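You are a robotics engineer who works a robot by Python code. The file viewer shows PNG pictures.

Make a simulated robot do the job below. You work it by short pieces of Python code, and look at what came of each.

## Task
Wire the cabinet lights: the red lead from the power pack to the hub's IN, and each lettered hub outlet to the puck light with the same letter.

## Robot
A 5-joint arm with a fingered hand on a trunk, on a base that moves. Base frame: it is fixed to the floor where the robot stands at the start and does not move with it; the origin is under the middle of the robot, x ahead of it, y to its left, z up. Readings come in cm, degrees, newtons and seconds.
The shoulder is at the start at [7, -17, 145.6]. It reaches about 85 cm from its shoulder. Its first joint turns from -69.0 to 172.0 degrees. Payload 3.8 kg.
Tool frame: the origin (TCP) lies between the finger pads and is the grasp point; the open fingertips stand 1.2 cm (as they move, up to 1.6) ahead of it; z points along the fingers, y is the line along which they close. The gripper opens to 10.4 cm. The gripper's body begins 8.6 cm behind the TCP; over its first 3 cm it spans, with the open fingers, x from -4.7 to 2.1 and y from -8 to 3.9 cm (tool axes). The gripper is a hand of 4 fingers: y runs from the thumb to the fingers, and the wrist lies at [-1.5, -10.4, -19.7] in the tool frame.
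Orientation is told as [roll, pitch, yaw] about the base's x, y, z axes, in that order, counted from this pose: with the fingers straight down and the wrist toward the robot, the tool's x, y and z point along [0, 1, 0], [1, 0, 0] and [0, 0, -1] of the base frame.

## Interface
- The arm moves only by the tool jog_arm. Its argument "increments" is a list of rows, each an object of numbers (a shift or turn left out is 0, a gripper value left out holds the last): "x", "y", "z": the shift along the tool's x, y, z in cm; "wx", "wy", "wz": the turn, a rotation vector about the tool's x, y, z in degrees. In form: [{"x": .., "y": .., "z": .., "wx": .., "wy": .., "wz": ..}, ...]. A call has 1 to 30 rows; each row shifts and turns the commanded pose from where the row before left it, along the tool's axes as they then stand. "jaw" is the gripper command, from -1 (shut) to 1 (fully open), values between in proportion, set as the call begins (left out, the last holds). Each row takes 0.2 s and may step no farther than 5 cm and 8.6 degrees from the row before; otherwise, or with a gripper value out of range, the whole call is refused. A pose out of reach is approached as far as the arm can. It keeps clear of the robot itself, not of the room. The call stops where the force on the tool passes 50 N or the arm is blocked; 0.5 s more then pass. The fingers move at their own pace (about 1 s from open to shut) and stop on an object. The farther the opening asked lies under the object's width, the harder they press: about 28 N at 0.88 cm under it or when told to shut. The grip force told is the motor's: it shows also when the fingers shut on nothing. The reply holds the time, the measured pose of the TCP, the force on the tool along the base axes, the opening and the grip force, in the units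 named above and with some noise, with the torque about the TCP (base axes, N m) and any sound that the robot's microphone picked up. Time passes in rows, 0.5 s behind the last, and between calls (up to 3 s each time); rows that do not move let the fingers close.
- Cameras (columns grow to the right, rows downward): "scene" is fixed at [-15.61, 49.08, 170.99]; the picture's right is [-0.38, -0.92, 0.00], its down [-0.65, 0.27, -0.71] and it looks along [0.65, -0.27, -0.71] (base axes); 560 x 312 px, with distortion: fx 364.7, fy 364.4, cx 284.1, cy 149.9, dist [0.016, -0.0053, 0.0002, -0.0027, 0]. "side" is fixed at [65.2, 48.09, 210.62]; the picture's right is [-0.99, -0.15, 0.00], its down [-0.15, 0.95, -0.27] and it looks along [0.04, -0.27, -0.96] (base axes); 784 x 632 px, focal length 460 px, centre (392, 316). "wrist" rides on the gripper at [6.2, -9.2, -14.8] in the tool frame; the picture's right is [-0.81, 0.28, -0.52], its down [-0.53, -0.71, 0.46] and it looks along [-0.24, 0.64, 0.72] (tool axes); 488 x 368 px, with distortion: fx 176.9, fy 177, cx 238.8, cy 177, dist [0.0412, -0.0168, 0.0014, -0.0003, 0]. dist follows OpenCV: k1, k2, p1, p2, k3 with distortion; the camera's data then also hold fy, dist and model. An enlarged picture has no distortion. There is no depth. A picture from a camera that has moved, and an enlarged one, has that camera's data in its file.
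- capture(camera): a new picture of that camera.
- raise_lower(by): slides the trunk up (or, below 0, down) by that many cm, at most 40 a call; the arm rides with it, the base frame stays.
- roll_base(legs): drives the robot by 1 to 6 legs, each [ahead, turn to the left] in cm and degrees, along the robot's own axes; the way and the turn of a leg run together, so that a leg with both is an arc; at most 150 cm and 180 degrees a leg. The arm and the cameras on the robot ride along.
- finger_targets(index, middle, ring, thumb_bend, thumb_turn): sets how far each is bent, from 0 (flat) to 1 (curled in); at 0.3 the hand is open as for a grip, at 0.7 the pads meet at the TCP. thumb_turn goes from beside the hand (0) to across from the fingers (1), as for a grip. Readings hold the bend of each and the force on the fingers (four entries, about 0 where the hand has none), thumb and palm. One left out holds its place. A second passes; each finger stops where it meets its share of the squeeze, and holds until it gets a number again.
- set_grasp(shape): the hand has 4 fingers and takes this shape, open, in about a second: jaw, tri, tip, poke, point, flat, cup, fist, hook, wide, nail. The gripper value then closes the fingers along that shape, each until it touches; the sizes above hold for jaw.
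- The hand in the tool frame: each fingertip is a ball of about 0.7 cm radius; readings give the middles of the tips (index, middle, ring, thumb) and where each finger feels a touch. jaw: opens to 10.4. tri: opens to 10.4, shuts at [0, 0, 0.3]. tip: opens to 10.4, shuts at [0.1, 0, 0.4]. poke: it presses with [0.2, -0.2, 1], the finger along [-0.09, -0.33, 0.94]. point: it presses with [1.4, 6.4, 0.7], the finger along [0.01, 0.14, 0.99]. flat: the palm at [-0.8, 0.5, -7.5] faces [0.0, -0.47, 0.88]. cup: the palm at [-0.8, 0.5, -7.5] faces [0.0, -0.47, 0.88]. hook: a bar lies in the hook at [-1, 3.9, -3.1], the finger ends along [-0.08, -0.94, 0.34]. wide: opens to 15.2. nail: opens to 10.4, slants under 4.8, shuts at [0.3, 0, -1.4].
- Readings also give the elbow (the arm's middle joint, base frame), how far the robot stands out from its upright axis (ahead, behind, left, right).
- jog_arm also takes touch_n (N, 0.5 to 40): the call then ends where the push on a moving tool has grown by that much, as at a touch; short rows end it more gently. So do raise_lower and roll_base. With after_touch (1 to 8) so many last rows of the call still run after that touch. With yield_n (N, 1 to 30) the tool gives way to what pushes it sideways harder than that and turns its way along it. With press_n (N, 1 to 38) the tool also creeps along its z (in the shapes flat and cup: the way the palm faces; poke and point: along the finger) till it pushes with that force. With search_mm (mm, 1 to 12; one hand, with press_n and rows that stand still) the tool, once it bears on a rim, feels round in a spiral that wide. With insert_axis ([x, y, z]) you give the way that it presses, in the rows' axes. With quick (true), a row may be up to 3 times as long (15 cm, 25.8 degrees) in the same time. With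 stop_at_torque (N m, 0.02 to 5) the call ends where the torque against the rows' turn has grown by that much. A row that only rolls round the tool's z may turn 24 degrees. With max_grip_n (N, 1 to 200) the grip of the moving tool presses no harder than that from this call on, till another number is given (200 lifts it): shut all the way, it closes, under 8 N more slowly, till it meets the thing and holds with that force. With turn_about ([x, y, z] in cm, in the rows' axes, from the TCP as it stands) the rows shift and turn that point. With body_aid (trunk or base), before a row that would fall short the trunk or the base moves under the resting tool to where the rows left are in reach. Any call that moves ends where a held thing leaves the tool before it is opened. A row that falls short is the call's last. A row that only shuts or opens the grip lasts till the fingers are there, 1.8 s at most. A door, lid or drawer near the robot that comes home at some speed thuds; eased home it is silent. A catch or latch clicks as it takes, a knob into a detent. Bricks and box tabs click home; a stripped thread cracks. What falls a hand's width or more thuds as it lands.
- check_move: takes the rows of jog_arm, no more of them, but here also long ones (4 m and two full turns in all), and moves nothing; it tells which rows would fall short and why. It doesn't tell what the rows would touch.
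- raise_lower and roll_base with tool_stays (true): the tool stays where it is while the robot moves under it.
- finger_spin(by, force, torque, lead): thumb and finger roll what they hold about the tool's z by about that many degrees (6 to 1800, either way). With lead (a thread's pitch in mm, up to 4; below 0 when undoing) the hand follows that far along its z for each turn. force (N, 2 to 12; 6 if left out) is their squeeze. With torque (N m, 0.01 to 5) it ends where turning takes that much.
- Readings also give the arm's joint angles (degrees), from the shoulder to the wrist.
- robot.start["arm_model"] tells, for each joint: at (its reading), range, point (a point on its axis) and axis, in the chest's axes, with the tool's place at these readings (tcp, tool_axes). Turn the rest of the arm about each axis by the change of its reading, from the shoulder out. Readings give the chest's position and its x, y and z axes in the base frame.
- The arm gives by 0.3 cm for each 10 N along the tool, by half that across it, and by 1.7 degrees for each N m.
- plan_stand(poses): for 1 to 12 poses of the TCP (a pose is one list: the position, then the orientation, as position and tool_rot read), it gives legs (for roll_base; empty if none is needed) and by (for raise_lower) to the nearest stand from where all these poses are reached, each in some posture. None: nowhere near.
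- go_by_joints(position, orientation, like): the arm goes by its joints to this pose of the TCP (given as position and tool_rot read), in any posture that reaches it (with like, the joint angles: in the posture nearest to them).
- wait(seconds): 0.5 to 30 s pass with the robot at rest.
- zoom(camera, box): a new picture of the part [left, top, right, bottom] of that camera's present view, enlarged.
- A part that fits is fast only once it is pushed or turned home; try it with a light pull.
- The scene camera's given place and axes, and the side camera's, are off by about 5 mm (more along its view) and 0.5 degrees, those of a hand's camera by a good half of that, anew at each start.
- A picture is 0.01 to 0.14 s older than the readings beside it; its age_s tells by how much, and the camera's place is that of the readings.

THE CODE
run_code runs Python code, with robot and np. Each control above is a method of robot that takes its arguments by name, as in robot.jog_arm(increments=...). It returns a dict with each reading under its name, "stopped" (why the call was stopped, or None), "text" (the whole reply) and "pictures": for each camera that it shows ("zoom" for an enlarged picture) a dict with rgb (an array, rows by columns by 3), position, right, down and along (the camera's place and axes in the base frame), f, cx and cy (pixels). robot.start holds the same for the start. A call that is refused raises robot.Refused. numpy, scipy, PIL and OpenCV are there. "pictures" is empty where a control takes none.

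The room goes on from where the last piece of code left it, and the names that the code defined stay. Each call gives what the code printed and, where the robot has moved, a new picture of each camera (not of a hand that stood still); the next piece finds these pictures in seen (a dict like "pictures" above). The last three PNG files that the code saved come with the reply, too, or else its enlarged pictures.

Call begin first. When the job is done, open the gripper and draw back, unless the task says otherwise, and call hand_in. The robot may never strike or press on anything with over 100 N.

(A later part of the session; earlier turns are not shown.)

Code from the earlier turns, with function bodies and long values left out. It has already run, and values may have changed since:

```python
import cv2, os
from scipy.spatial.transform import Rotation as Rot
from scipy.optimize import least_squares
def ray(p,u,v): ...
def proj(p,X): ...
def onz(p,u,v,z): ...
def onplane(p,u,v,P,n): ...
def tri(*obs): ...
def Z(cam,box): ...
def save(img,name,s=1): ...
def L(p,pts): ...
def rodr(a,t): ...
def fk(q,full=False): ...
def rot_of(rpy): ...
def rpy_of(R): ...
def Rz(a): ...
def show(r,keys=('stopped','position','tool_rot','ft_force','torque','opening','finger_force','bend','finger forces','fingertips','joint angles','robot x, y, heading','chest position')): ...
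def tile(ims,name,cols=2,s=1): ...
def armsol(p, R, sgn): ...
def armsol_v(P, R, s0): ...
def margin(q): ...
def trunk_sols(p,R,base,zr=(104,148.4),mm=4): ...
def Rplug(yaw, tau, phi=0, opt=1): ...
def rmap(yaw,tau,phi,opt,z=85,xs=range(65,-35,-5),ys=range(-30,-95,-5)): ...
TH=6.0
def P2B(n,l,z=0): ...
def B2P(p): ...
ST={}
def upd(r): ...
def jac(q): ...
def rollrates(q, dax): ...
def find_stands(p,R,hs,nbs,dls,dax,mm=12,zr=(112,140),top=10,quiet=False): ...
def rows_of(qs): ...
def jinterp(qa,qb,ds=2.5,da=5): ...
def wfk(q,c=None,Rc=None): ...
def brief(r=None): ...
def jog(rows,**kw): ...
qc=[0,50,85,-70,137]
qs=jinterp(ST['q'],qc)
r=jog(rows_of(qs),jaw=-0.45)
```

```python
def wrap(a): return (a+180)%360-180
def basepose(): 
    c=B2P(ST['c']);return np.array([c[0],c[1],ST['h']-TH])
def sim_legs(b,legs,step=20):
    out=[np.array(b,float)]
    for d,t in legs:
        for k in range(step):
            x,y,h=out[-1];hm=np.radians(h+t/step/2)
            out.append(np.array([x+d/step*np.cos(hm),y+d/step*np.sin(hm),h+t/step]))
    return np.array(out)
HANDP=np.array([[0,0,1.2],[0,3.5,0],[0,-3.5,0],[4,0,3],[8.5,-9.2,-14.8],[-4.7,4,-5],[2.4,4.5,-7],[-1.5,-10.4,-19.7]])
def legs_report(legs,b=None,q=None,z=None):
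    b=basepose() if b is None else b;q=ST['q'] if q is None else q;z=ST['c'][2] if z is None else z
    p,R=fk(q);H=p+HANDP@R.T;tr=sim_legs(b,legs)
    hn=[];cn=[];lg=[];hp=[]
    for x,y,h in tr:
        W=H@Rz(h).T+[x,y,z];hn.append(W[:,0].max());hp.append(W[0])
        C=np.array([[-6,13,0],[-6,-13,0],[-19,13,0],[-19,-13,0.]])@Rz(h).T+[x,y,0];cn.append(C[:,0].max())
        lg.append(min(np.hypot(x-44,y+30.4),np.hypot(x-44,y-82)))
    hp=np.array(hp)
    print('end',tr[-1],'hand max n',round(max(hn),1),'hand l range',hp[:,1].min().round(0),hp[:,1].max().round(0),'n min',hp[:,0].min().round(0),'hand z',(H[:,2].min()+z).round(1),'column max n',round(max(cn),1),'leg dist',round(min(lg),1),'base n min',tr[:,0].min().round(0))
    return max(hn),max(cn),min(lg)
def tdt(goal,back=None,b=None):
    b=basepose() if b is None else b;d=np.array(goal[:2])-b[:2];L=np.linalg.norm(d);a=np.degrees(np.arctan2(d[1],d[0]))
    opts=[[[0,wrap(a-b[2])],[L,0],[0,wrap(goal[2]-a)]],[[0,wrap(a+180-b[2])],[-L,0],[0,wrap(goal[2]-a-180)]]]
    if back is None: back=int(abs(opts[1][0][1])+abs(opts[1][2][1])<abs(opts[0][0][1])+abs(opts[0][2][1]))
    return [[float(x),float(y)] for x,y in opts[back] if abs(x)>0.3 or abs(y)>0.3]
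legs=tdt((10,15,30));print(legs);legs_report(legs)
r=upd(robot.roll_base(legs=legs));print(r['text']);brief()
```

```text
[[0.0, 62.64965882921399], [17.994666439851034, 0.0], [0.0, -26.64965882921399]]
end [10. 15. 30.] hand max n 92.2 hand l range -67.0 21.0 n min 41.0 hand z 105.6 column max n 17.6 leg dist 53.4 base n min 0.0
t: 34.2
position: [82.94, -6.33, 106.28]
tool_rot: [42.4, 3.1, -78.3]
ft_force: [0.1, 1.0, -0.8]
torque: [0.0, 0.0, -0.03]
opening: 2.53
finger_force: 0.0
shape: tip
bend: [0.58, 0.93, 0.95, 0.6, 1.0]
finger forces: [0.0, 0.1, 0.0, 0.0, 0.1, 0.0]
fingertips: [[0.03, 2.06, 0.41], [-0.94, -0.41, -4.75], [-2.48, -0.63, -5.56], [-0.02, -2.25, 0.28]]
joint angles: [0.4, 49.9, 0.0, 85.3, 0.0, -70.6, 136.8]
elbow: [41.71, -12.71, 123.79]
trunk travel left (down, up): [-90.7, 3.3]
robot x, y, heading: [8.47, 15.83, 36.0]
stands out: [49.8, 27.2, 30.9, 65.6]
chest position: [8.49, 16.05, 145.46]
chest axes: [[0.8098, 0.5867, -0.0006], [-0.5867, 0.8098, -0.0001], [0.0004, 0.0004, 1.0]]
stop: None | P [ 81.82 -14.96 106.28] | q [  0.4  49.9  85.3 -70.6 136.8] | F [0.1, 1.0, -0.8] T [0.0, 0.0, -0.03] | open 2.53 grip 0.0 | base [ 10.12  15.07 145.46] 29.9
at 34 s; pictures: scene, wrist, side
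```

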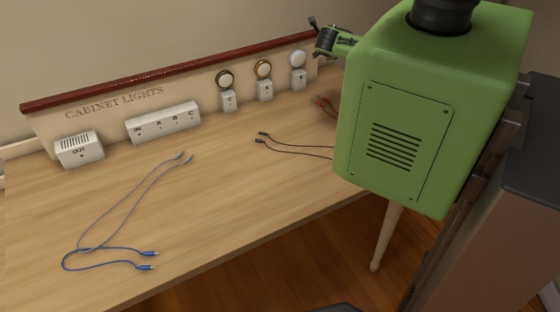

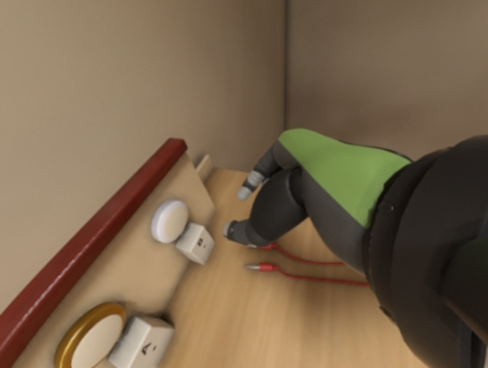

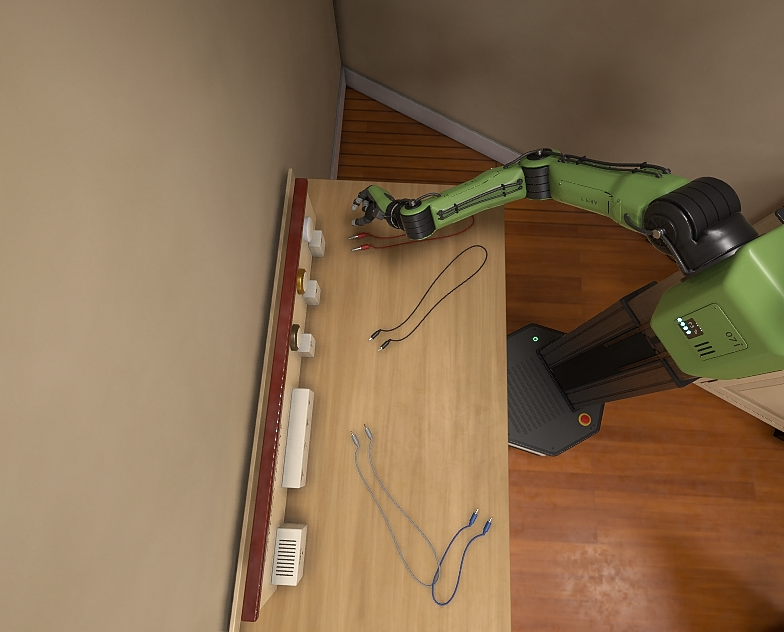

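```python
def ik(p,R,q0_,dax=None,wroll=0.02,c=None,Rc=None,free_z=False,wz=0.0,pt=np.zeros(3),wang=0.3):
    # p,R world; dax: world axis about which the roll is soft
    c=ST['c'] if c is None else c;Rc=ST['Rc'] if Rc is None else Rc
    def f(v):
        cc=c+[0,0,v[5]] if free_z else c
        pp,RR=wfk(v[:5],cc,Rc)
        e=Rot.from_matrix(RR@R.T).as_rotvec(degrees=True)
        if dax is None: ea=e*wang
        else:
            dT=R.T@dax; ea=np.r_[np.degrees(np.cross(dax,RR@dT))*wang,(e@dax)*wroll]
        return np.r_[pp+RR@pt-p,ea,([v[5]*wz] if free_z else [])]
    v0=np.r_[q0_,0] if free_z else np.array(q0_,float)
    s=least_squares(f,v0,xtol=1e-10,ftol=1e-10)
    return s.x,np.abs(s.fun[:6]).max()
def gojoint(q,ds=2.5,da=5,**kw):
    return jog(rows_of(jinterp(ST['q'],q,ds,da)),**kw)
def trunk(by,**kw):
    return upd(robot.raise_lower(by=float(by),**kw))
def wcam(): return robot.capture(camera='wrist')['pictures']['wrist']
def zoom_at(cam,X,k=6,ref=None):
    ref=robot.capture(camera=cam)['pictures'][cam] if ref is None else ref
    H,W=ref['rgb'].shape[:2];u,v=proj(ref,X);w=W/k/2;h=H/k/2
    u=np.clip(u,w,W-w);v=np.clip(v,h,H-h)
    return Z(cam,[round(u-w),round(v-h),round(u+w),round(v+h)])
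for i in range(4):
    r=robot.capture(camera='wrist');w=r['pictures']['wrist'];print(np.array(w['position']).tolist(),np.array(w['along']).tolist(),r.get('position'),r.get('tool_rot'))
print(r['text'])
hB=np.array([93.64,-4.04,88.27]);hA=np.array([92.04,10.93,88.34]);r2m=np.array([82,-6.8,85]);r1m=np.array([83.58,-10.53,85])
w=wcam();ims=[zoom_at('wrist',x,6,w) for x in (hB,hA,r2m)];tile(ims,'a.png',3)
print({k:v for k,v in ims[0].items() if k!='rgb'})
```

```text
[76.02, 0.95, 121.91] [0.4252, -0.5301, -0.7336] None None
[76.02, 0.95, 121.91] [0.4252, -0.5301, -0.7336] None None
[76.02, 0.95, 121.91] [0.4252, -0.5301, -0.7336] None None
[76.02, 0.95, 121.91] [0.4252, -0.5301, -0.7336] None None
taken
{'position': array([ 76.02,   0.95, 121.91]), 'right': array([-0.87, -0.45, -0.18]), 'down': array([-0.24,  0.72, -0.66]), 'along': array([ 0.43, -0.53, -0.73]), 'f': 1076.6, 'cx': 462.5, 'cy': -255.2, 'age_s': 0.043}
at 34 s; pictures: a.png
```

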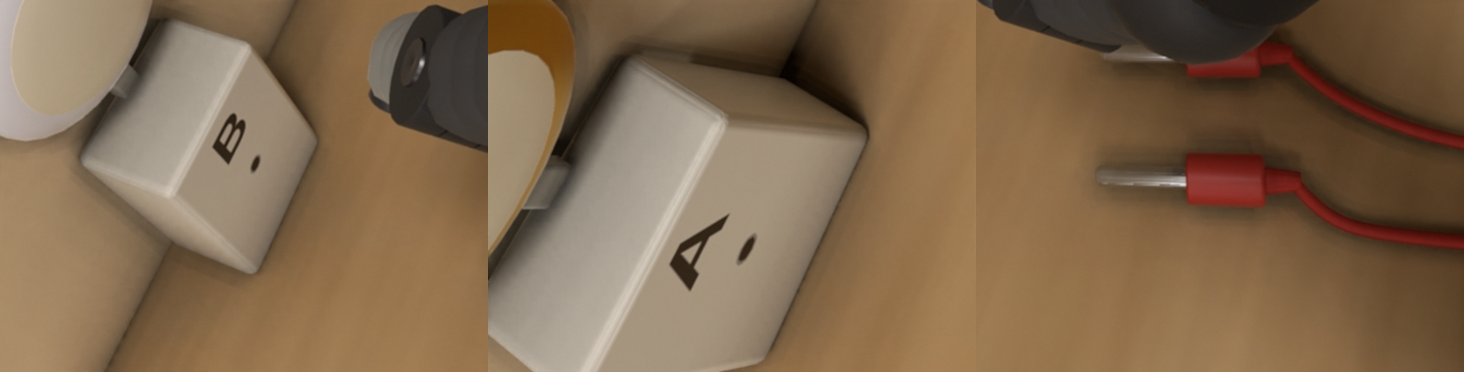

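```python
def Rw(yaw,tau,phi=0,opt=1): return Rplug(yaw+TH,tau,phi,opt)
def clearance(qs,c=None):
    c=ST['c'] if c is None else c
    out=[]
    for q in qs:
        p,R,pts=fk(q,True);H=np.r_[p+HANDP@R.T,pts[2:4]]@ST['Rc'].T+c
        Hp=H@Rz(-TH).T
        out.append([Hp[:,0].max(),Hp[:7,2].min(),Hp[7:,2].min()])
    out=np.array(out);return np.array([out[:,0].max(),out[:,1].min(),out[:,2].min()])
r=trunk(-8);brief()
cands=[((80,-12,96),16,36,0),((80,-5,94),-15,36,10),((80,-16,93),20,55,0),((82,-8,93),10,40,45),((78,-12,92),30,25,-10),((84,-12,91),0,45,20),((76,-2,93),-10,50,-10),((82,-20,94),35,40,30)]
plan=[];qp=ST['q']
for pos,yaw,tau,phi in cands:
    R=Rw(yaw,tau,phi);q,e=ik(P2B(*pos),R,ST['q'],wang=0.05)
    pp,RR=wfk(q);print(q.round(0),B2P(pp),Rot.from_matrix(RR@R.T).as_rotvec(degrees=True).round(0),margin(q).round(0),clearance(jinterp(qp,q)));plan.append(q);qp=q
```

```text
stop: None | P [ 81.78 -14.8   98.56] | q [  0.3  50.   85.6 -70.9 136.9] | F [0.1, 0.8, 0.1] T [0.0, 0.01, 0.03] | open 2.53 grip 0.1 | base [  9.95  15.   137.5 ] 30.0
[ -2.  48.  88. -69. 126.] [ 80. -12.  96.] [-0. -0. -0.] 46.0 [ 86.66  95.03 111.  ]
[ 16.  34.  80. -89. 141.] [79.99 -5.02 94.01] [8. 3. 3.] 26.0 [ 85.19  92.94 111.  ]
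[-13.  53.  79. -40. 143.] [ 80.01 -16.01  93.01] [3. 9. 2.] 29.0 [ 85.86  91.84 106.02]
[ -4.  43.  80. -42. 160.] [81.98 -7.97 92.97] [-10. -21. -11.] 12.0 [ 86.62  89.44 104.94]
[ -5.  47.  85. -62. 108.] [ 78.   -12.01  92.01] [3. 3. 1.] 53.0 [ 86.62  89.44 104.94]
[  9.  40.  68. -58. 143.] [ 84. -12.  91.] [-2. -1. -1.] 29.0 [ 88.93  89.81 106.19]
[  5.  34.  93. -85. 137.] [75.99 -2.08 93.04] [26. 17. 11.] 30.0 [ 88.93  89.81 106.19]
[-13.  56.  63. -11. 148.] [ 81.91 -19.98  94.01] [ -5. -26. -10.] 24.0 [ 86.45  90.25 104.23]
at 36 s; pictures: scene, wrist, side
```

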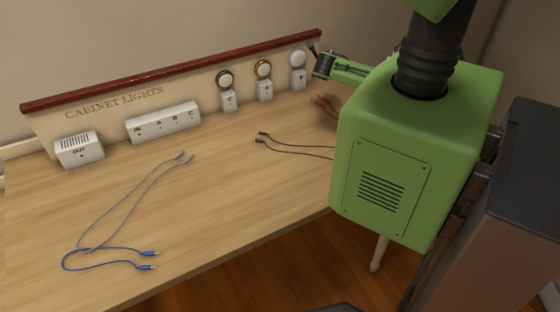

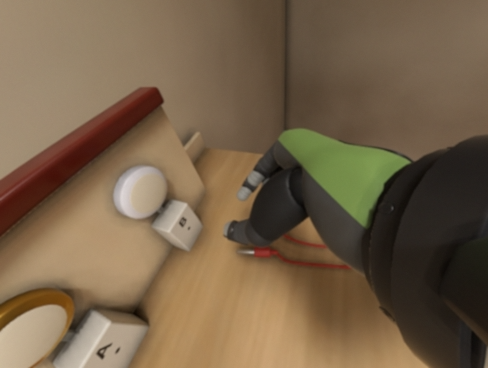

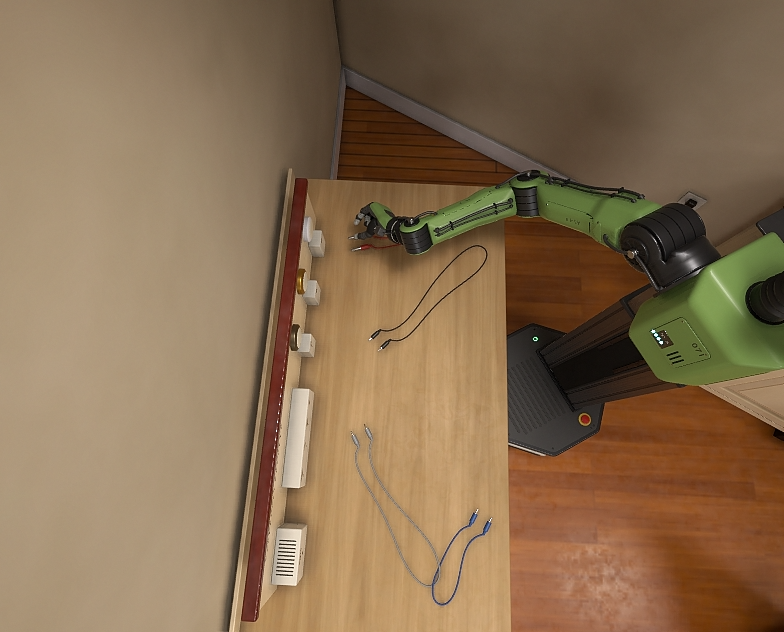

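```python
def darkblob(im,uv,rad=45,amin=15,amax=900):
    g=cv2.cvtColor(im['rgb'],cv2.COLOR_RGB2GRAY).astype(float);g=cv2.GaussianBlur(g,(0,0),0.8)
    bg=cv2.medianBlur(g.astype(np.uint8),61).astype(float)
    m=(g<0.62*bg).astype(np.uint8);n,lab,st,ce=cv2.connectedComponentsWithStats(m)
    best=None
    for i in range(1,n):
        if not amin<=st[i,4]<=amax: continue
        pts=np.argwhere(lab==i)[:,::-1];ev=np.linalg.eigvalsh(np.cov(pts.T));fill=st[i,4]/(4*np.pi*np.sqrt(max(ev[0]*ev[1],1e-6)))
        d=np.linalg.norm(ce[i]-uv)
        if fill>0.93 and d<rad and (best is None or d<best[0]): best=(d,i)
    if best is None: return None
    mm=cv2.dilate((lab==best[1]).astype(np.uint8),np.ones((5,5)))>0
    w=np.clip(bg-g-0.08*bg,0,None)*mm;yy,xx=np.indices(g.shape)
    return np.array([(w*xx).sum()/w.sum(),(w*yy).sum()/w.sum()])
def mark(im,pts,col=(0,255,0)):
    o=im['rgb'].copy()
    for p in pts:
        if p is not None: cv2.drawMarker(o,(int(round(p[0])),int(round(p[1]))),col,cv2.MARKER_CROSS,9,1)
    return o
OBS=[];thumbs=[];VIEWS=[]
def observe(pts):
    w=wcam()
    for nm,X in pts.items():
        u,v=proj(w,X)
        if not(15<u<473 and 15<v<353): continue
        im=zoom_at('wrist',X,6,w);uv=darkblob(im,proj(im,X),rad=60)
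        thumbs.append(mark(im,[uv]))
        if uv is not None: OBS.append(dict(nm=nm,im=im,uv=uv,p=ST['p'].copy(),R=ST['R'].copy(),q=ST['q'].copy()))
    return w
observe(dict(B=hB,A=hA))
for q in plan:
    r=gojoint(q);upd(robot.wait(seconds=0.6));brief()
    w=observe(dict(B=hB,A=hA));VIEWS.append(zoom_at('wrist',r2m,4,w))
tile(thumbs,'a.png',6,0.6);tile(VIEWS,'b.png',4,0.8)
```

```text
stop: None | P [ 80.29 -11.99  95.92] | q [ -1.5  47.8  87.2 -68.2 125.6] | F [-0.5, 0.5, 0.9] T [0.0, -0.01, 0.02] | open 2.53 grip 0.1 | base [  9.97  14.98 137.5 ] 30.0
stop: None | P [79.85 -4.97 93.87] | q [ 15.3  34.3  80.4 -89.7 140.4] | F [-0.6, 0.0, -0.2] T [-0.01, 0.0, -0.01] | open 2.53 grip 0.0 | base [  9.96  14.98 137.5 ] 30.0
stop: None | P [ 80.22 -15.81  92.86] | q [-12.6  52.8  79.  -39.6 143.5] | F [-0.3, 0.1, -0.5] T [0.0, 0.01, -0.01] | open 2.53 grip 0.1 | base [  9.97  14.98 137.5 ] 30.0
stop: None | P [82.1  -8.03 92.87] | q [ -4.   43.1  80.  -42.4 160.9] | F [0.5, -0.3, -0.7] T [0.0, 0.0, -0.01] | open 2.53 grip 0.1 | base [  9.96  14.97 137.5 ] 30.0
stop: None | P [ 78.45 -11.95  91.87] | q [ -4.2  46.6  85.  -61.8 107.2] | F [0.8, 0.0, 0.0] T [0.0, -0.01, 0.02] | open 2.53 grip 0.1 | base [  9.96  14.97 137.5 ] 30.0
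stop: None | P [ 84.1 -11.9  90.9] | q [  9.3  40.   67.9 -58.  143.3] | F [0.3, 0.3, -0.8] T [0.01, -0.01, -0.02] | open 2.53 grip 0.0 | base [  9.97  14.98 137.5 ] 30.0
stop: None | P [76.06 -1.95 92.92] | q [  4.5  34.2  93.3 -85.5 136.8] | F [0.7, -1.1, -0.2] T [0.0, 0.0, -0.01] | open 2.53 grip 0.1 | base [  9.97  14.98 137.5 ] 30.0
stop: None | P [ 81.92 -20.12  93.82] | q [-13.5  56.3  63.7 -11.3 148.6] | F [0.1, 0.4, 0.2] T [0.03, 0.01, 0.0] | open 2.53 grip 0.0 | base [  9.97  14.97 137.5 ] 30.0
at 57 s; pictures: scene, wrist, side, a.png, b.png
```

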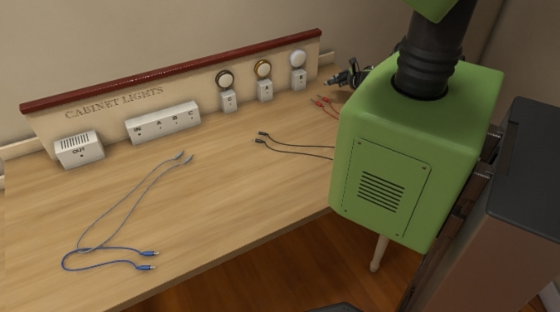

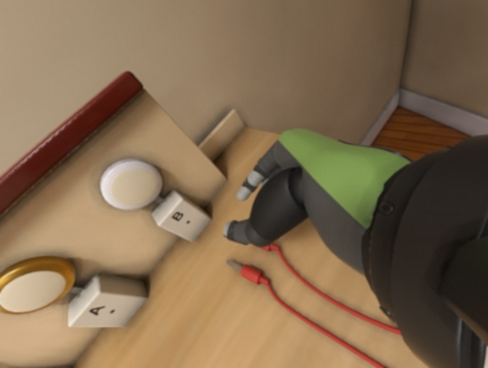

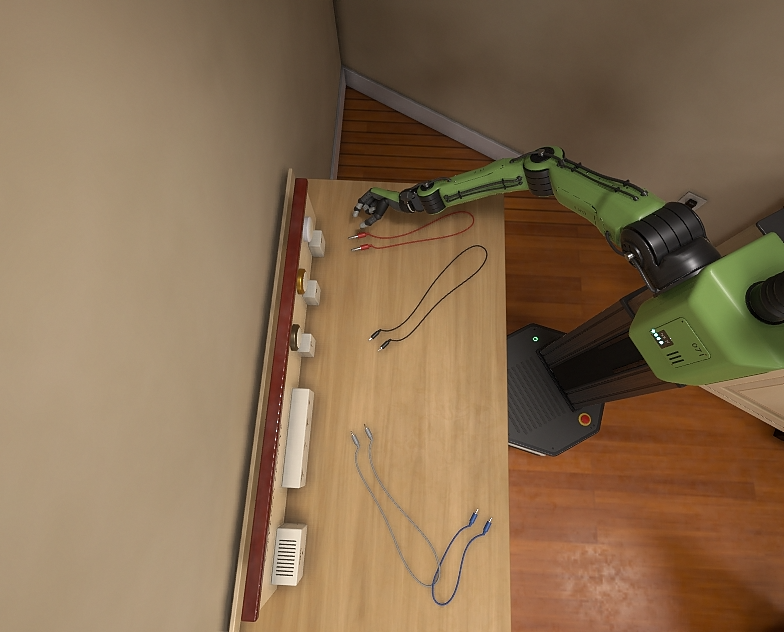

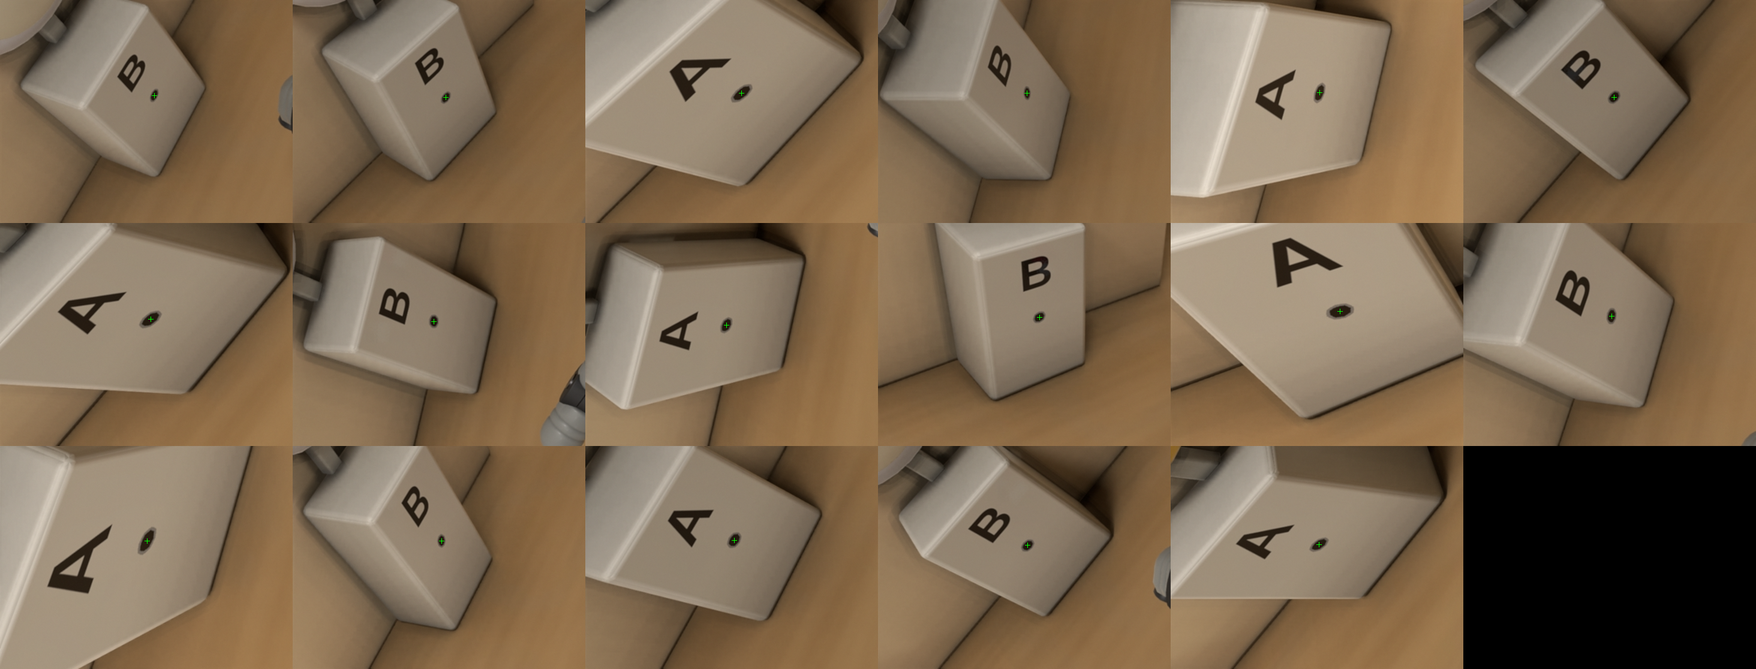

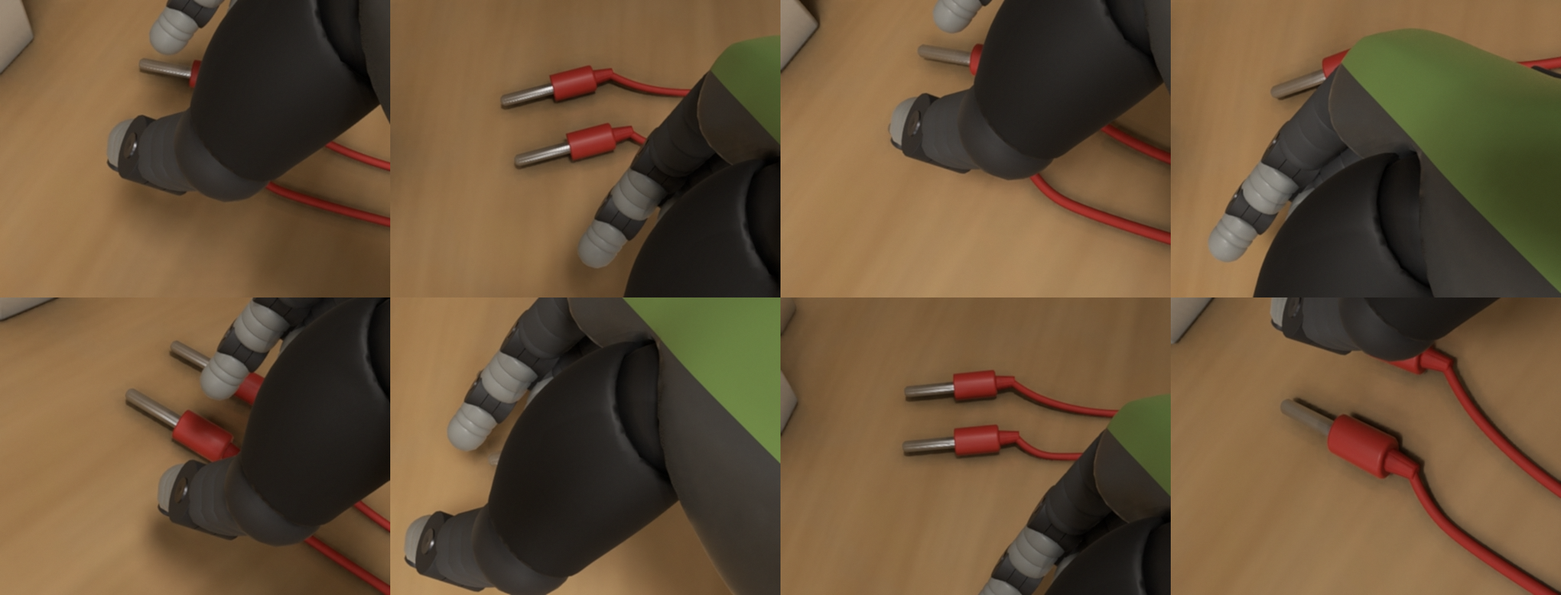

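```python
CAL=np.zeros(6)
def fixw(im,cal=None):
    cal=CAL if cal is None else cal
    C=np.stack([im['right'],im['down'],im['along']],1);U,_,Vt=np.linalg.svd(C);C=U@Vt
    C2=C@Rot.from_rotvec(cal[3:],degrees=True).as_matrix()
    o=dict(im);o.update(position=np.array(im['position'])+C@cal[:3],right=C2[:,0],down=C2[:,1],along=C2[:,2]);return o
def bundle(init):
    names=sorted(set(o['nm'] for o in OBS))
    def f(v):
        r=[]
        for o in OBS:
            i=names.index(o['nm']);r+=list(proj(fixw(o['im'],v[:6]),v[6+3*i:9+3*i])-o['uv'])
        return np.r_[r,v[:3]/0.3,v[3:6]/0.3]
    s=least_squares(f,np.r_[CAL,np.concatenate([init[n] for n in names])])
    cov=np.linalg.inv(s.jac.T@s.jac)*np.mean(s.fun[:-6]**2)
    print('rms px',np.sqrt(np.mean(s.fun[:-6]**2)),'cal',s.x[:6].round(3),'sd',np.sqrt(np.diag(cov)).round(3))
    print(s.fun[:-6].reshape(-1,2).round(1).tolist())
    return s.x[:6],{n:s.x[6+3*i:9+3*i] for i,n in enumerate(names)}
CAL,HOLE=bundle(dict(A=hA,B=hB))
for n,X in HOLE.items(): print(n,X,B2P(X))
d=HOLE['A']-HOLE['B'];print(np.linalg.norm(d),np.degrees(np.arctan2(-d[0],d[1])))
# camera pose in tool frame as given
for o in OBS[:6:2]:
    print(o['R'].T@(o['im']['position']-o['p']),(o['R'].T@np.stack([o['im'][k] for k in ('right','down','along')],1)).round(3).T.tolist())
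tile([VIEWS[1],VIEWS[6],VIEWS[4],VIEWS[7]],'a.png',2,1.5)
```

```text
rms px 1.812915854740206 cal [-0.14  0.27 -0.2   0.38 -0.    0.32] sd [0.1  0.1  0.07 0.17 0.19 0.15 0.05 0.04 0.08 0.06 0.04 0.06]
[[-1.7, 2.1], [2.1, -1.9], [2.4, -3.4], [-0.6, 1.6], [-1.6, 1.2], [-0.7, -2.1], [0.5, -3.5], [1.2, -1.9], [2.3, -2.1], [0.0, 2.7], [-0.9, 1.8], [1.3, -0.7], [0.7, 3.1], [-0.3, 1.0], [-0.2, 0.9], [-2.8, -0.9], [-2.1, 1.4]]
A [92.02 10.46 89.03] [92.61  0.78 89.03]
B [93.42 -4.47 89.09] [ 92.44 -14.21  89.09]
14.999196238531995 5.381790660775786
[  6.26  -9.3  -14.66] [[-0.808, 0.276, -0.52], [-0.535, -0.712, 0.454], [-0.245, 0.646, 0.723]]
[  6.25  -9.27 -14.73] [[-0.81, 0.275, -0.517], [-0.533, -0.714, 0.455], [-0.244, 0.644, 0.725]]
[  6.31  -9.42 -14.88] [[-0.811, 0.273, -0.518], [-0.531, -0.714, 0.456], [-0.246, 0.645, 0.724]]
at 57 s; pictures: a.png
```

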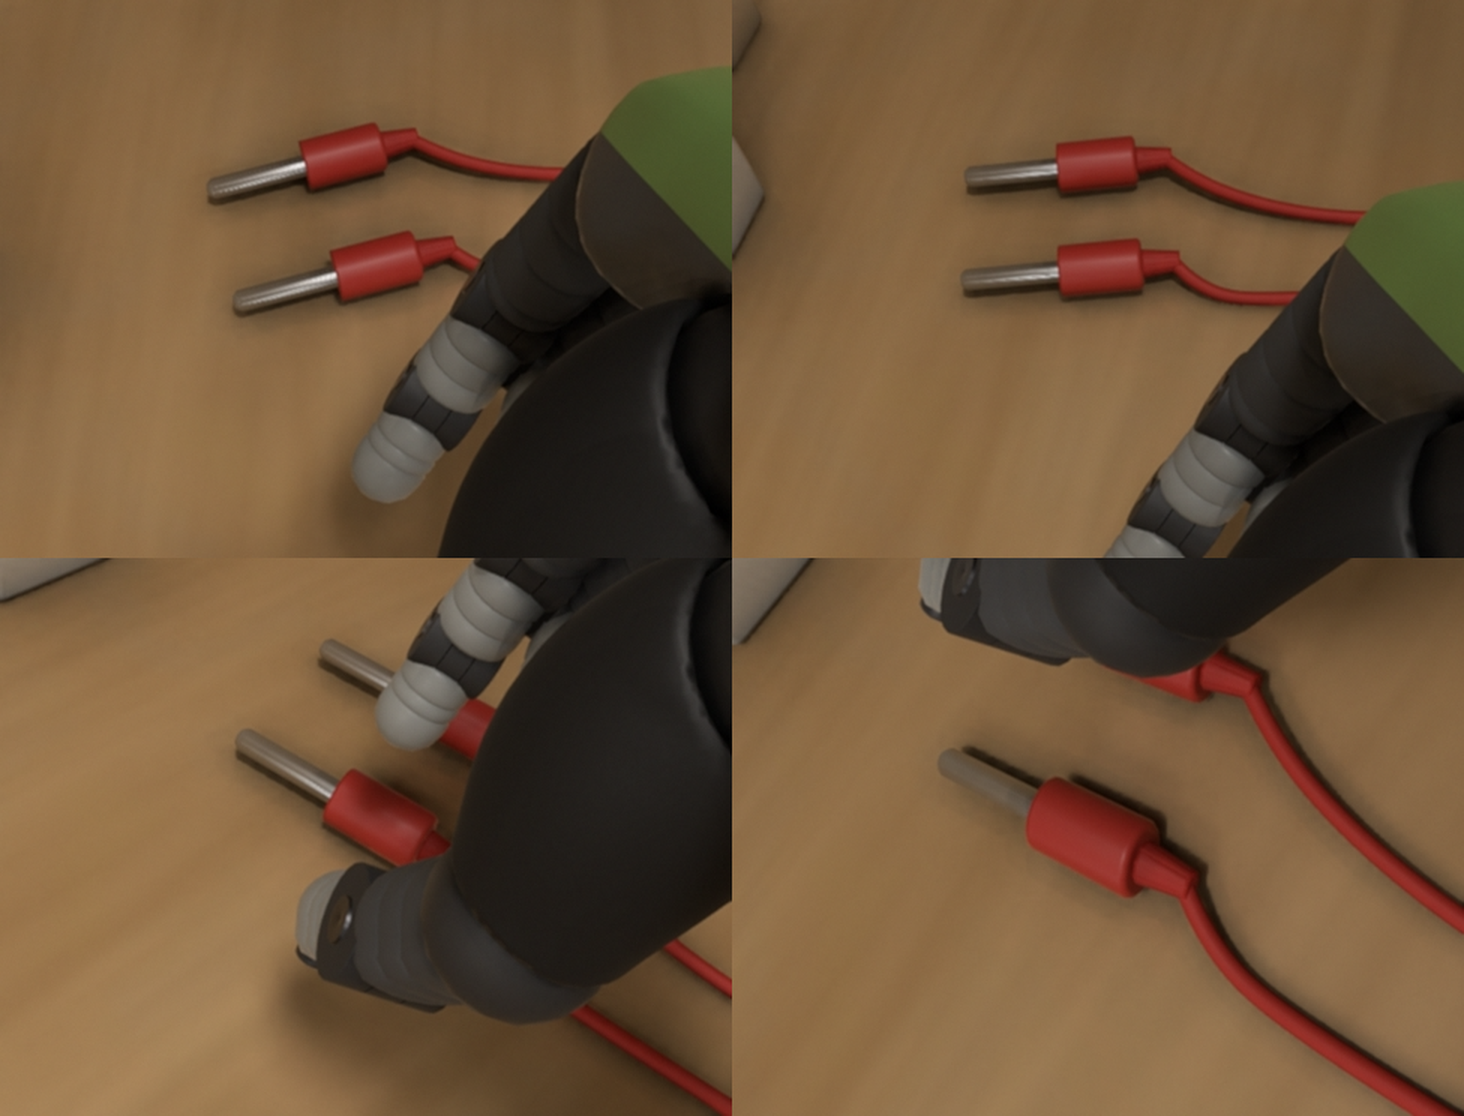

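```python
V=[fixw(v) for v in VIEWS];s=1.5
tip,e=tri((V[1],243/s,301/s),(V[6],239/s,281/s),(V[4],247/s,183/s),(V[7],219/s,205/s));print(tip,e)
tail,e=tri((V[1],456/s,246/s),(V[6],447/s,260/s),(V[7],459/s,326/s));print(tail,e,np.linalg.norm(tip-tail))
from scipy.ndimage import map_coordinates
def pj(im,X):
    X=np.atleast_2d(X)-im['position'];z=X@im['along']
    return np.stack([im['cx']+im['f']*(X@im['right'])/z,im['cy']+im['f']*(X@im['down'])/z],1)
def plug_pts(cam,F,d,D):
    # F: centre of the body's front face, d: axis toward tip, D=(rp,Lp,rb,Lb). returns silhouette points, outward dirs, labels
    rp,Lp,rb,Lb=D;v=F-cam;v/=np.linalg.norm(v);s=np.cross(d,v);s/=np.linalg.norm(s);t=np.cross(s,d)  # t: away from camera, normal to d
    P=[];N=[];lab=[]
    for sg in (1,-1):
        for u in np.linspace(0.25,Lp-rp-0.05,8): P.append(F+u*d+sg*rp*s);N.append(sg*s);lab.append('p')
        for u in np.linspace(0.15,Lb-0.2,10): P.append(F-u*d+sg*rb*s);N.append(sg*s);lab.append('b')
    C=F+(Lp-rp)*d;v2=(C-cam)/np.linalg.norm(C-cam);dd=d-(d@v2)*v2;dd/=np.linalg.norm(dd)
    for a in np.radians([-60,-40,-20,0,20,40,60]):
        n=np.cos(a)*dd+np.sin(a)*s;P.append(C+rp*n);N.append(n);lab.append('t')
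    k=1 if (F-cam)@d>0 else -1   # >0: camera sees the back
    for a in np.radians([-65,-55,-45,45,55,65]): P.append(F+rb*(np.sin(a)*s+np.cos(a)*t*(-1 if k>0 else 1)*1));N.append(d);lab.append('f')
    B=F-Lb*d;k=1 if (B-cam)@d>0 else -1
    for a in np.radians([-65,-55,-45,45,55,65]): P.append(B+rb*(np.sin(a)*s+np.cos(a)*t*(1 if k>0 else -1)));N.append(-d);lab.append('r')
    return np.array(P),np.array(N),np.array(lab)
def edge_meas(im,F,d,D,sr,use):
    P,N,lab=plug_pts(im['position'],F,d,D);u=pj(im,P);n=pj(im,P+0.01*N)-u;n/=np.linalg.norm(n,axis=1)[:,None]
    L=cv2.GaussianBlur(cv2.cvtColor(im['rgb'],cv2.COLOR_RGB2LAB).astype(np.float32),(0,0),0.9)*np.array([0.5,1,1],np.float32)
    ts=np.arange(-sr-1,sr+1.01,0.25);M=u.copy();w=np.zeros(len(u))
    for i in range(len(u)):
        if lab[i] not in use: continue
        x=u[i]+ts[:,None]*n[i]
        if x.min()<1 or x[:,0].max()>L.shape[1]-2 or x[:,1].max()>L.shape[0]-2: continue
        if 'mask' in im and im['mask'][int(u[i,1]),int(u[i,0])]: continue
        pr=np.stack([map_coordinates(L[:,:,c],[x[:,1],x[:,0]],order=1) for c in range(3)],1)
        g=np.linalg.norm(pr[8:]-pr[:-8],axis=1);tt=ts[4:-4];g2=g*np.exp(-0.5*(tt/(sr*0.9))**2);j=g2.argmax()
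        if g[j]>3: M[i]=u[i]+tt[j]*n[i];w[i]=1
    return M,n,w
def dvec(yaw,pitch=0): 
    y,p=np.radians([yaw,pitch]);return np.array([np.cos(y)*np.cos(p),np.sin(y)*np.cos(p),np.sin(p)])
def fit_plug(ims,v0,unpack,prior=None,srs=(8,5,3,3),use='pbtfr'):
    v=np.array(v0,float)
    for sr in srs:
        ms=[edge_meas(im,*unpack(v),sr,use) for im in ims]
        def f(x):
            r=[]
            for im,(M,n,w) in zip(ims,ms):
                r+=list(((pj(im,plug_pts(im['position'],*unpack(x))[0])-M)*n).sum(1)*w)
            return np.r_[r,prior(x) if prior else []]
        s=least_squares(f,v,loss='soft_l1',f_scale=0.7);v=s.x
    return v,np.median(np.abs(s.fun[s.fun!=0]))
def overlay(im,F,d,D,k=2):
    o=cv2.resize(im['rgb'],None,fx=k,fy=k,interpolation=cv2.INTER_CUBIC)
    for x in pj(im,plug_pts(im['position'],F,d,D)[0]): cv2.circle(o,(int(round((x[0]+.5)*k-.5)),int(round((x[1]+.5)*k-.5))),1,(0,255,0),-1)
    return o
d0=(tip-tail)/np.linalg.norm(tip-tail);F0=tip-2.7*d0
un=lambda v:(v[:3],dvec(v[3],v[4]),v[5:9])
ims=[V[1],V[6],V[4],V[7]]
v,e=fit_plug(ims,[*F0,np.degrees(np.arctan2(d0[1],d0[0])),0,0.31,3.0,0.72,2.3],un);print(v,e)
tile([overlay(i,*un(v)) for i in ims],'a.png',2,0.8)
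```

```text
[85.4  -5.18 85.84] [0.01, 0.04, 0.08, 0.04]
[79.68 -7.55 85.86] [0.05, 0.04, 0.01] 6.195504751404481
[82.91 -6.23 85.88 22.01 -2.19  0.2   3.08  0.73  2.34] 0.5121317547909393
at 57 s; pictures: a.png
```

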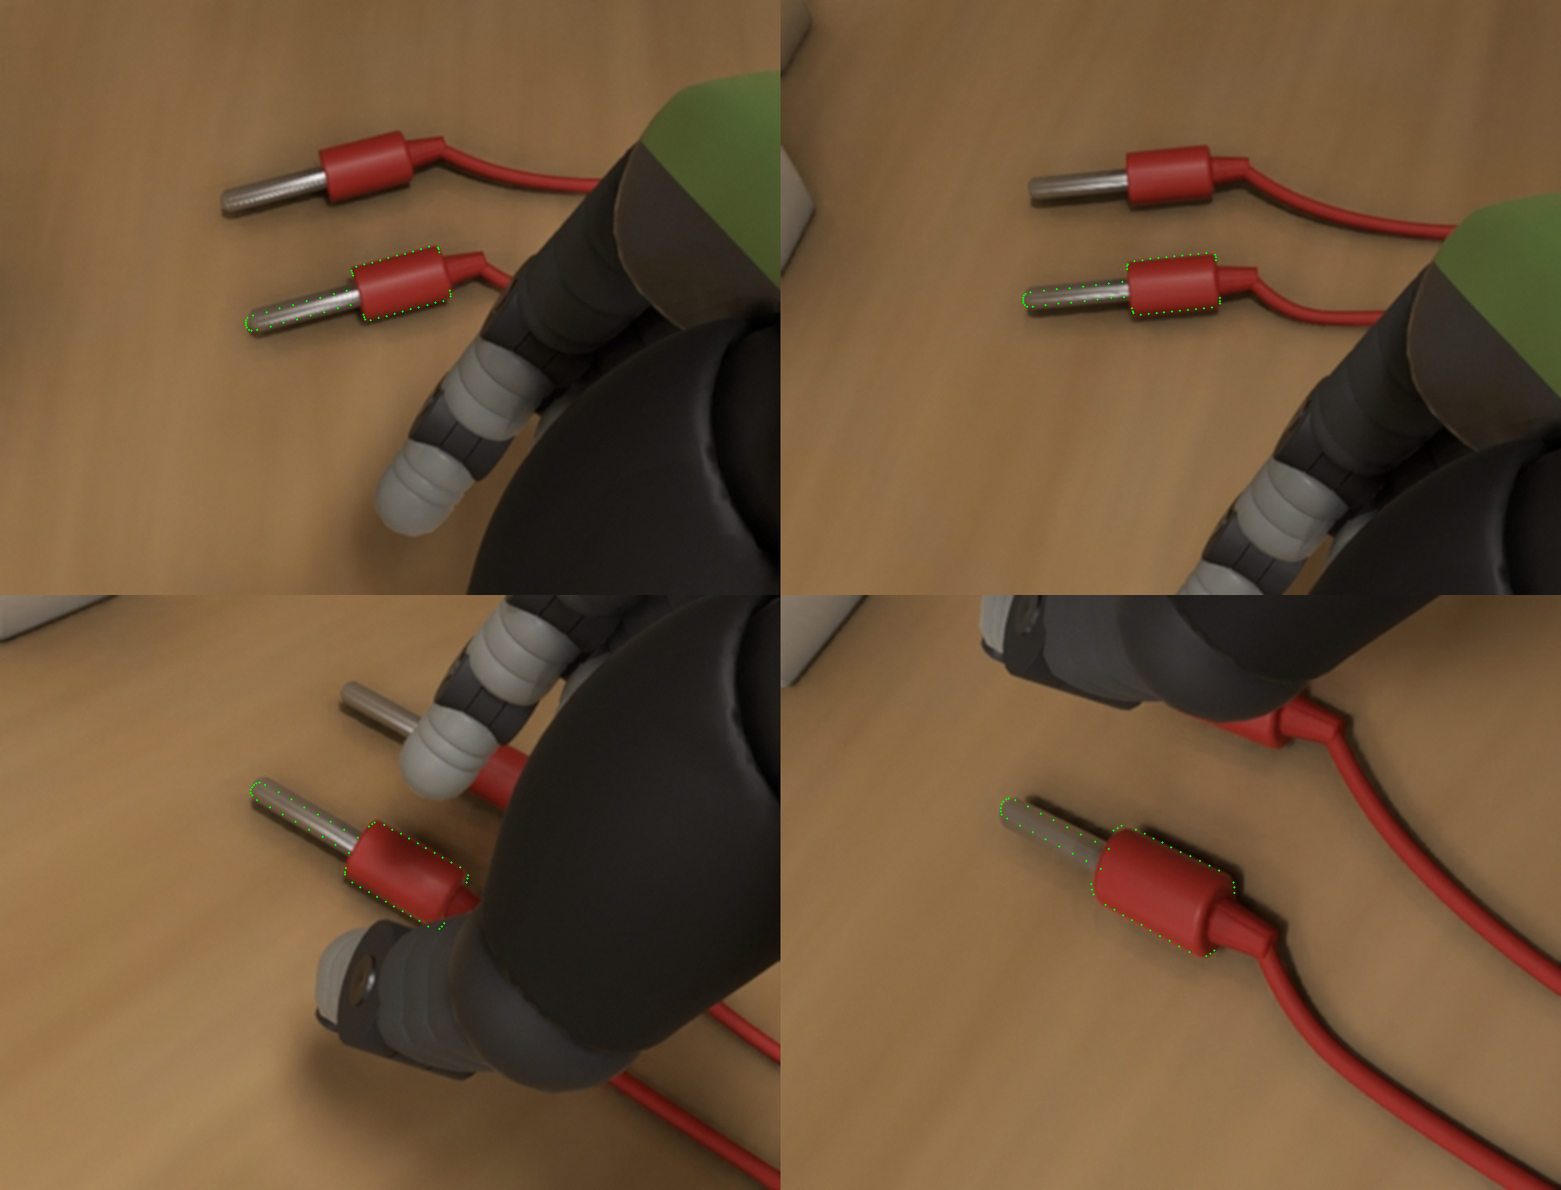

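```python
RED=(0.31,3.0,0.73,2.33)
PINCH=np.array([0.02,-0.05,0.36])
def camtool(im,p,R):
    f=fixw(im);return R.T@(f['position']-p),R.T@np.stack([f['right'],f['down'],f['along']],1)
cs=[camtool(o['im'],o['p'],o['R']) for o in OBS]
CT=np.mean([c[0] for c in cs],0);CR=Rot.from_matrix([c[1] for c in cs]).mean().as_matrix()
print(CT,np.std([c[0] for c in cs],0),np.std([Rot.from_matrix(c[1]@CR.T).as_rotvec(degrees=True) for c in cs],0))
def toolpose_from_cam(im):
    f=fixw(im);C=np.stack([f['right'],f['down'],f['along']],1);R=C@CR.T;return f['position']-R@CT,R
def intool(im):
    o=dict(im);o.update(position=CT,right=CR[:,0],down=CR[:,1],along=CR[:,2]);return o
def pose_move(p,R,pt=np.zeros(3),dz=0,**kw):
    # full 6-dof pose of tool point pt, using joints, and tells the trunk shift that then reaches it
    v,e=ik(np.array(p,float),R,ST['q'],free_z=True,pt=pt);return v,e
tgt=np.array([81.83,-6.67,85.85]);Rp=Rplug(22.4,36)
v,e=pose_move(tgt,Rp,PINCH);print(v,e)
print(clearance(jinterp(ST['q'],v[:5])))
r=gojoint(v[:5],jaw=-0.45);brief()
r=trunk(v[5]+3);brief()
w=wcam();im=zoom_at('wrist',ST['p']+[0,0,-1],4,w)
o=overlay(fixw(im),F0+0*d0,d0,RED)
for t in (0,3):
    x=pj(intool(im),ST['r']['fingertips'][t])[0]*2;cv2.circle(o,(int(x[0]),int(x[1])),int(2*im['f']*0.72/((ST['r']['fingertips'][t]-CT)@CR[:,2])),(255,255,0),1)
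save(o,'a.png');save(zoom_at('side',ST['p'],6),'b.png')
```

```text
[  6.28  -9.69 -14.78] [0.03 0.07 0.1 ] [0.06 0.07 0.08]
[ -2.38  47.71  78.75 -58.76 125.89  -6.54] 1.2789769243681803e-13
[ 86.63  91.66 104.64]
stop: None | P [ 80.75 -15.24  92.73] | q [ -2.4  47.8  78.9 -58.7 125.9] | F [0.2, -0.1, 0.5] T [-0.01, 0.01, -0.02] | open 2.53 grip 0.0 | base [  9.97  15.01 137.5 ] 30.0
stop: None | P [ 80.74 -15.19  89.24] | q [ -2.1  47.7  78.5 -58.6 125.7] | F [0.8, -1.0, 0.8] T [0.02, 0.03, 0.0] | open 2.53 grip 0.0 | base [ 10.08  15.11 134.  ] 30.0
at 60 s; pictures: scene, wrist, side, a.png, b.png
```

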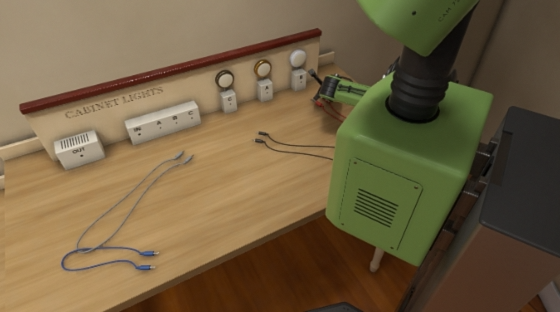

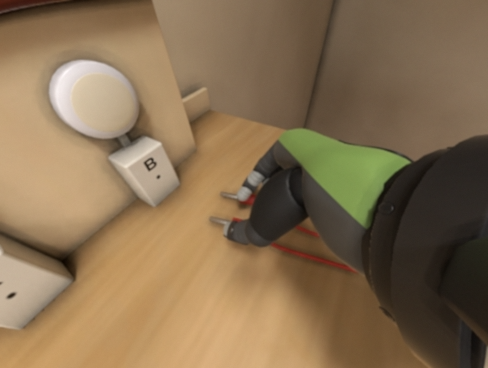

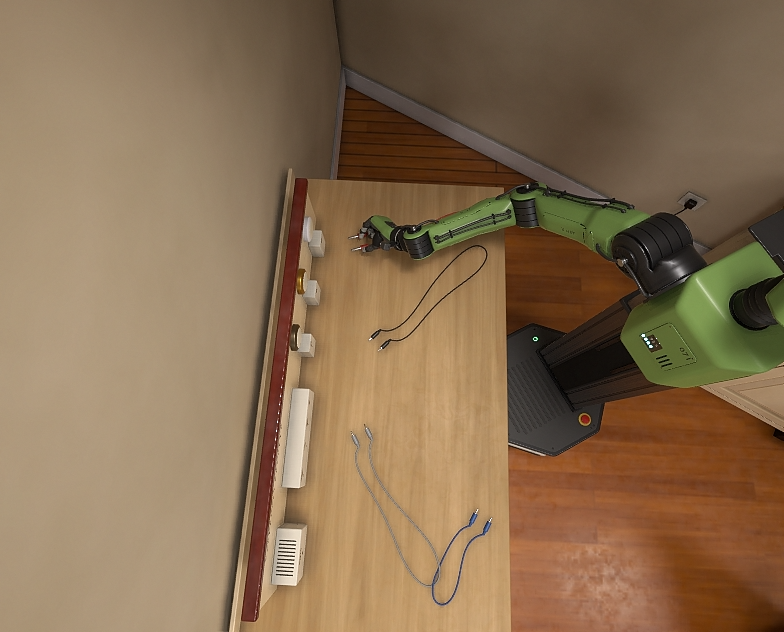

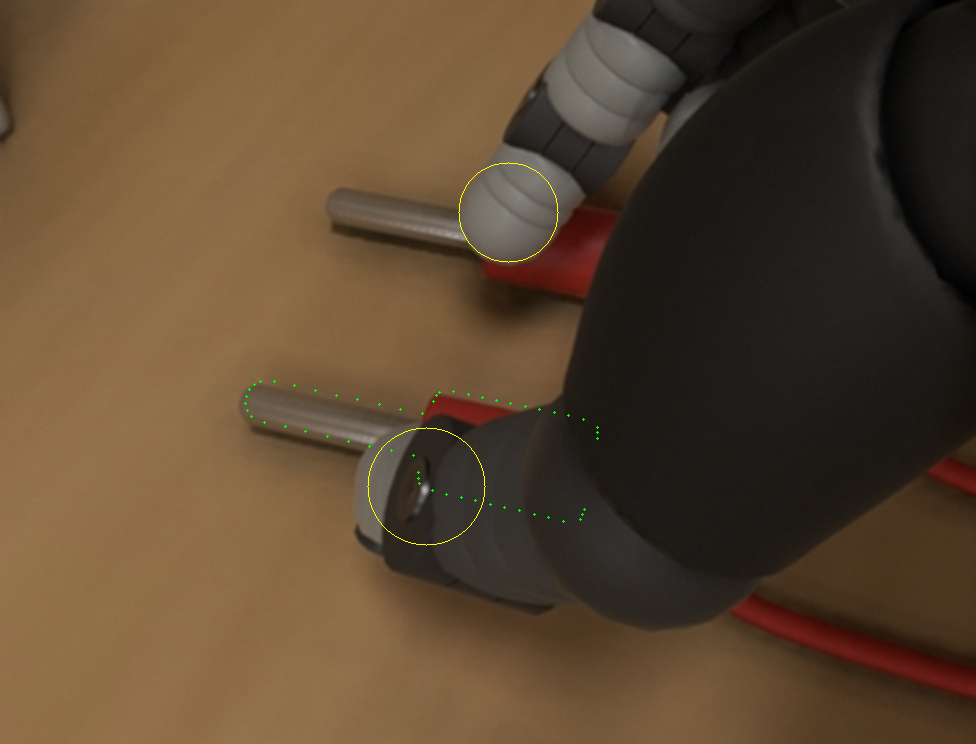

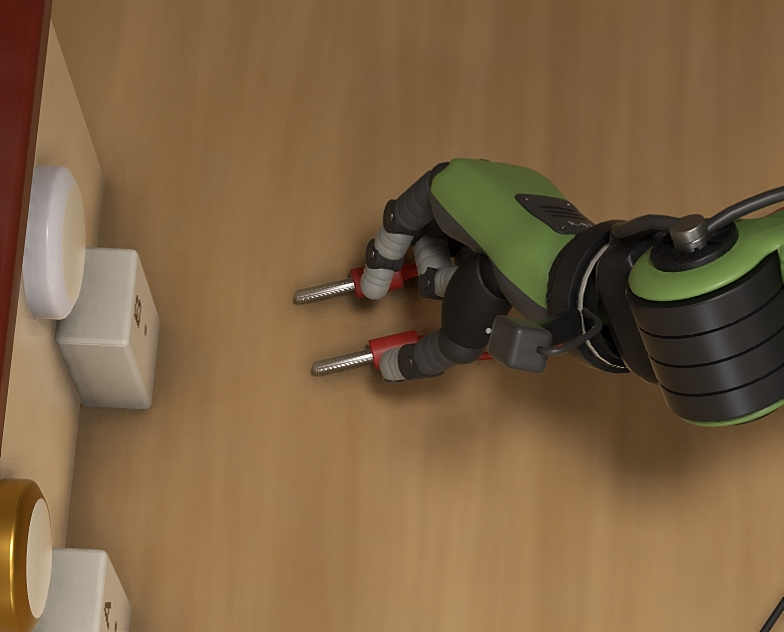

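```python
r=trunk(-2.2,touch_n=3);brief();print(r['text'])
r=trunk(-1.3,touch_n=2.5);brief();print(r['text'])
print('tips world',[ST['p']+ST['R']@np.array(r['fingertips'][t]) for t in (0,3)])
w=wcam();save(zoom_at('wrist',ST['p'],4,w),'a.png',1.5);save(zoom_at('side',ST['p'],6),'b.png')
```

```text
stop: None | P [ 80.74 -15.28  86.96] | q [ -2.2  47.7  78.6 -58.5 125.8] | F [0.1, -0.1, -0.2] T [0.01, -0.03, -0.03] | open 2.53 grip 0.1 | base [ 10.01  14.97 131.77] 30.0
t: 62.5
position: [81.9, -6.76, 86.96]
tool_rot: [36.1, 0.0, -67.5]
ft_force: [0.1, -0.1, -0.2]
torque: [0.01, -0.03, -0.03]
opening: 2.53
finger_force: 0.1
shape: tip
bend: [0.58, 0.93, 0.95, 0.6, 1.0]
finger forces: [0.1, 0.0, 0.0, 0.0, 0.0, 0.0]
fingertips: [[0.03, 2.06, 0.41], [-0.94, -0.41, -4.75], [-2.48, -0.63, -5.56], [-0.02, -2.25, 0.28]]
joint angles: [-2.2, 47.7, 0.0, 78.6, 0.0, -58.5, 125.8]
elbow: [40.41, -12.47, 108.9]
trunk travel left (down, up): [-77.0, 17.0]
robot x, y, heading: [8.47, 15.83, 36.1]
stands out: [48.1, 27.2, 30.9, 65.9]
chest position: [8.39, 15.93, 131.77]
chest axes: [[0.8094, 0.5872, 0.0], [-0.5872, 0.8094, 0.0002], [0.0001, -0.0002, 1.0]]
stop: the force on the tool changed by as much as was asked; the commanded pose is now the measured one | P [ 80.77 -15.28  86.2 ] | q [ -2.3  47.8  78.7 -58.5 125.9] | F [0.8, -0.3, 0.8] T [0.0, -0.01, -0.05] | open 2.55 grip 0.0 | base [ 10.13  14.99 130.97] 30.0
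t: 63.8
position: [81.92, -6.75, 86.2]
tool_rot: [36.2, 0.0, -67.4]
ft_force: [0.8, -0.3, 0.8]
torque: [0.0, -0.01, -0.05]
opening: 2.55
finger_force: 0.0
shape: tip
bend: [0.58, 0.93, 0.95, 0.6, 1.0]
finger forces: [0.4, 0.0, 0.1, 0.1, 0.8, 0.0]
fingertips: [[-0.02, 2.27, 0.37], [-0.94, -0.41, -4.75], [-2.48, -0.63, -5.56], [0.1, -2.23, 0.27]]
touch: [[-0.47, 2.28, 1.22], -, -, [-0.45, -2.48, 1.17]]
joint angles: [-2.3, 47.8, 0.0, 78.7, 0.0, -58.5, 125.9]
elbow: [40.43, -12.83, 108.1]
trunk travel left (down, up): [-76.3, 17.7]
robot x, y, heading: [8.47, 15.83, 36.1]
stands out: [48.1, 27.2, 30.9, 65.9]
chest position: [8.51, 15.97, 130.97]
chest axes: [[0.8095, 0.5872, -0.0002], [-0.5872, 0.8095, 0.0005], [0.0005, -0.0003, 1.0]]
stopped: the force on the tool changed by as much as was asked; the commanded pose is now the measured one
tips world [array([82.98, -8.77, 85.89]), array([81.28, -4.6 , 86.04])]
at 64 s; pictures: scene, wrist, side, a.png, b.png
```

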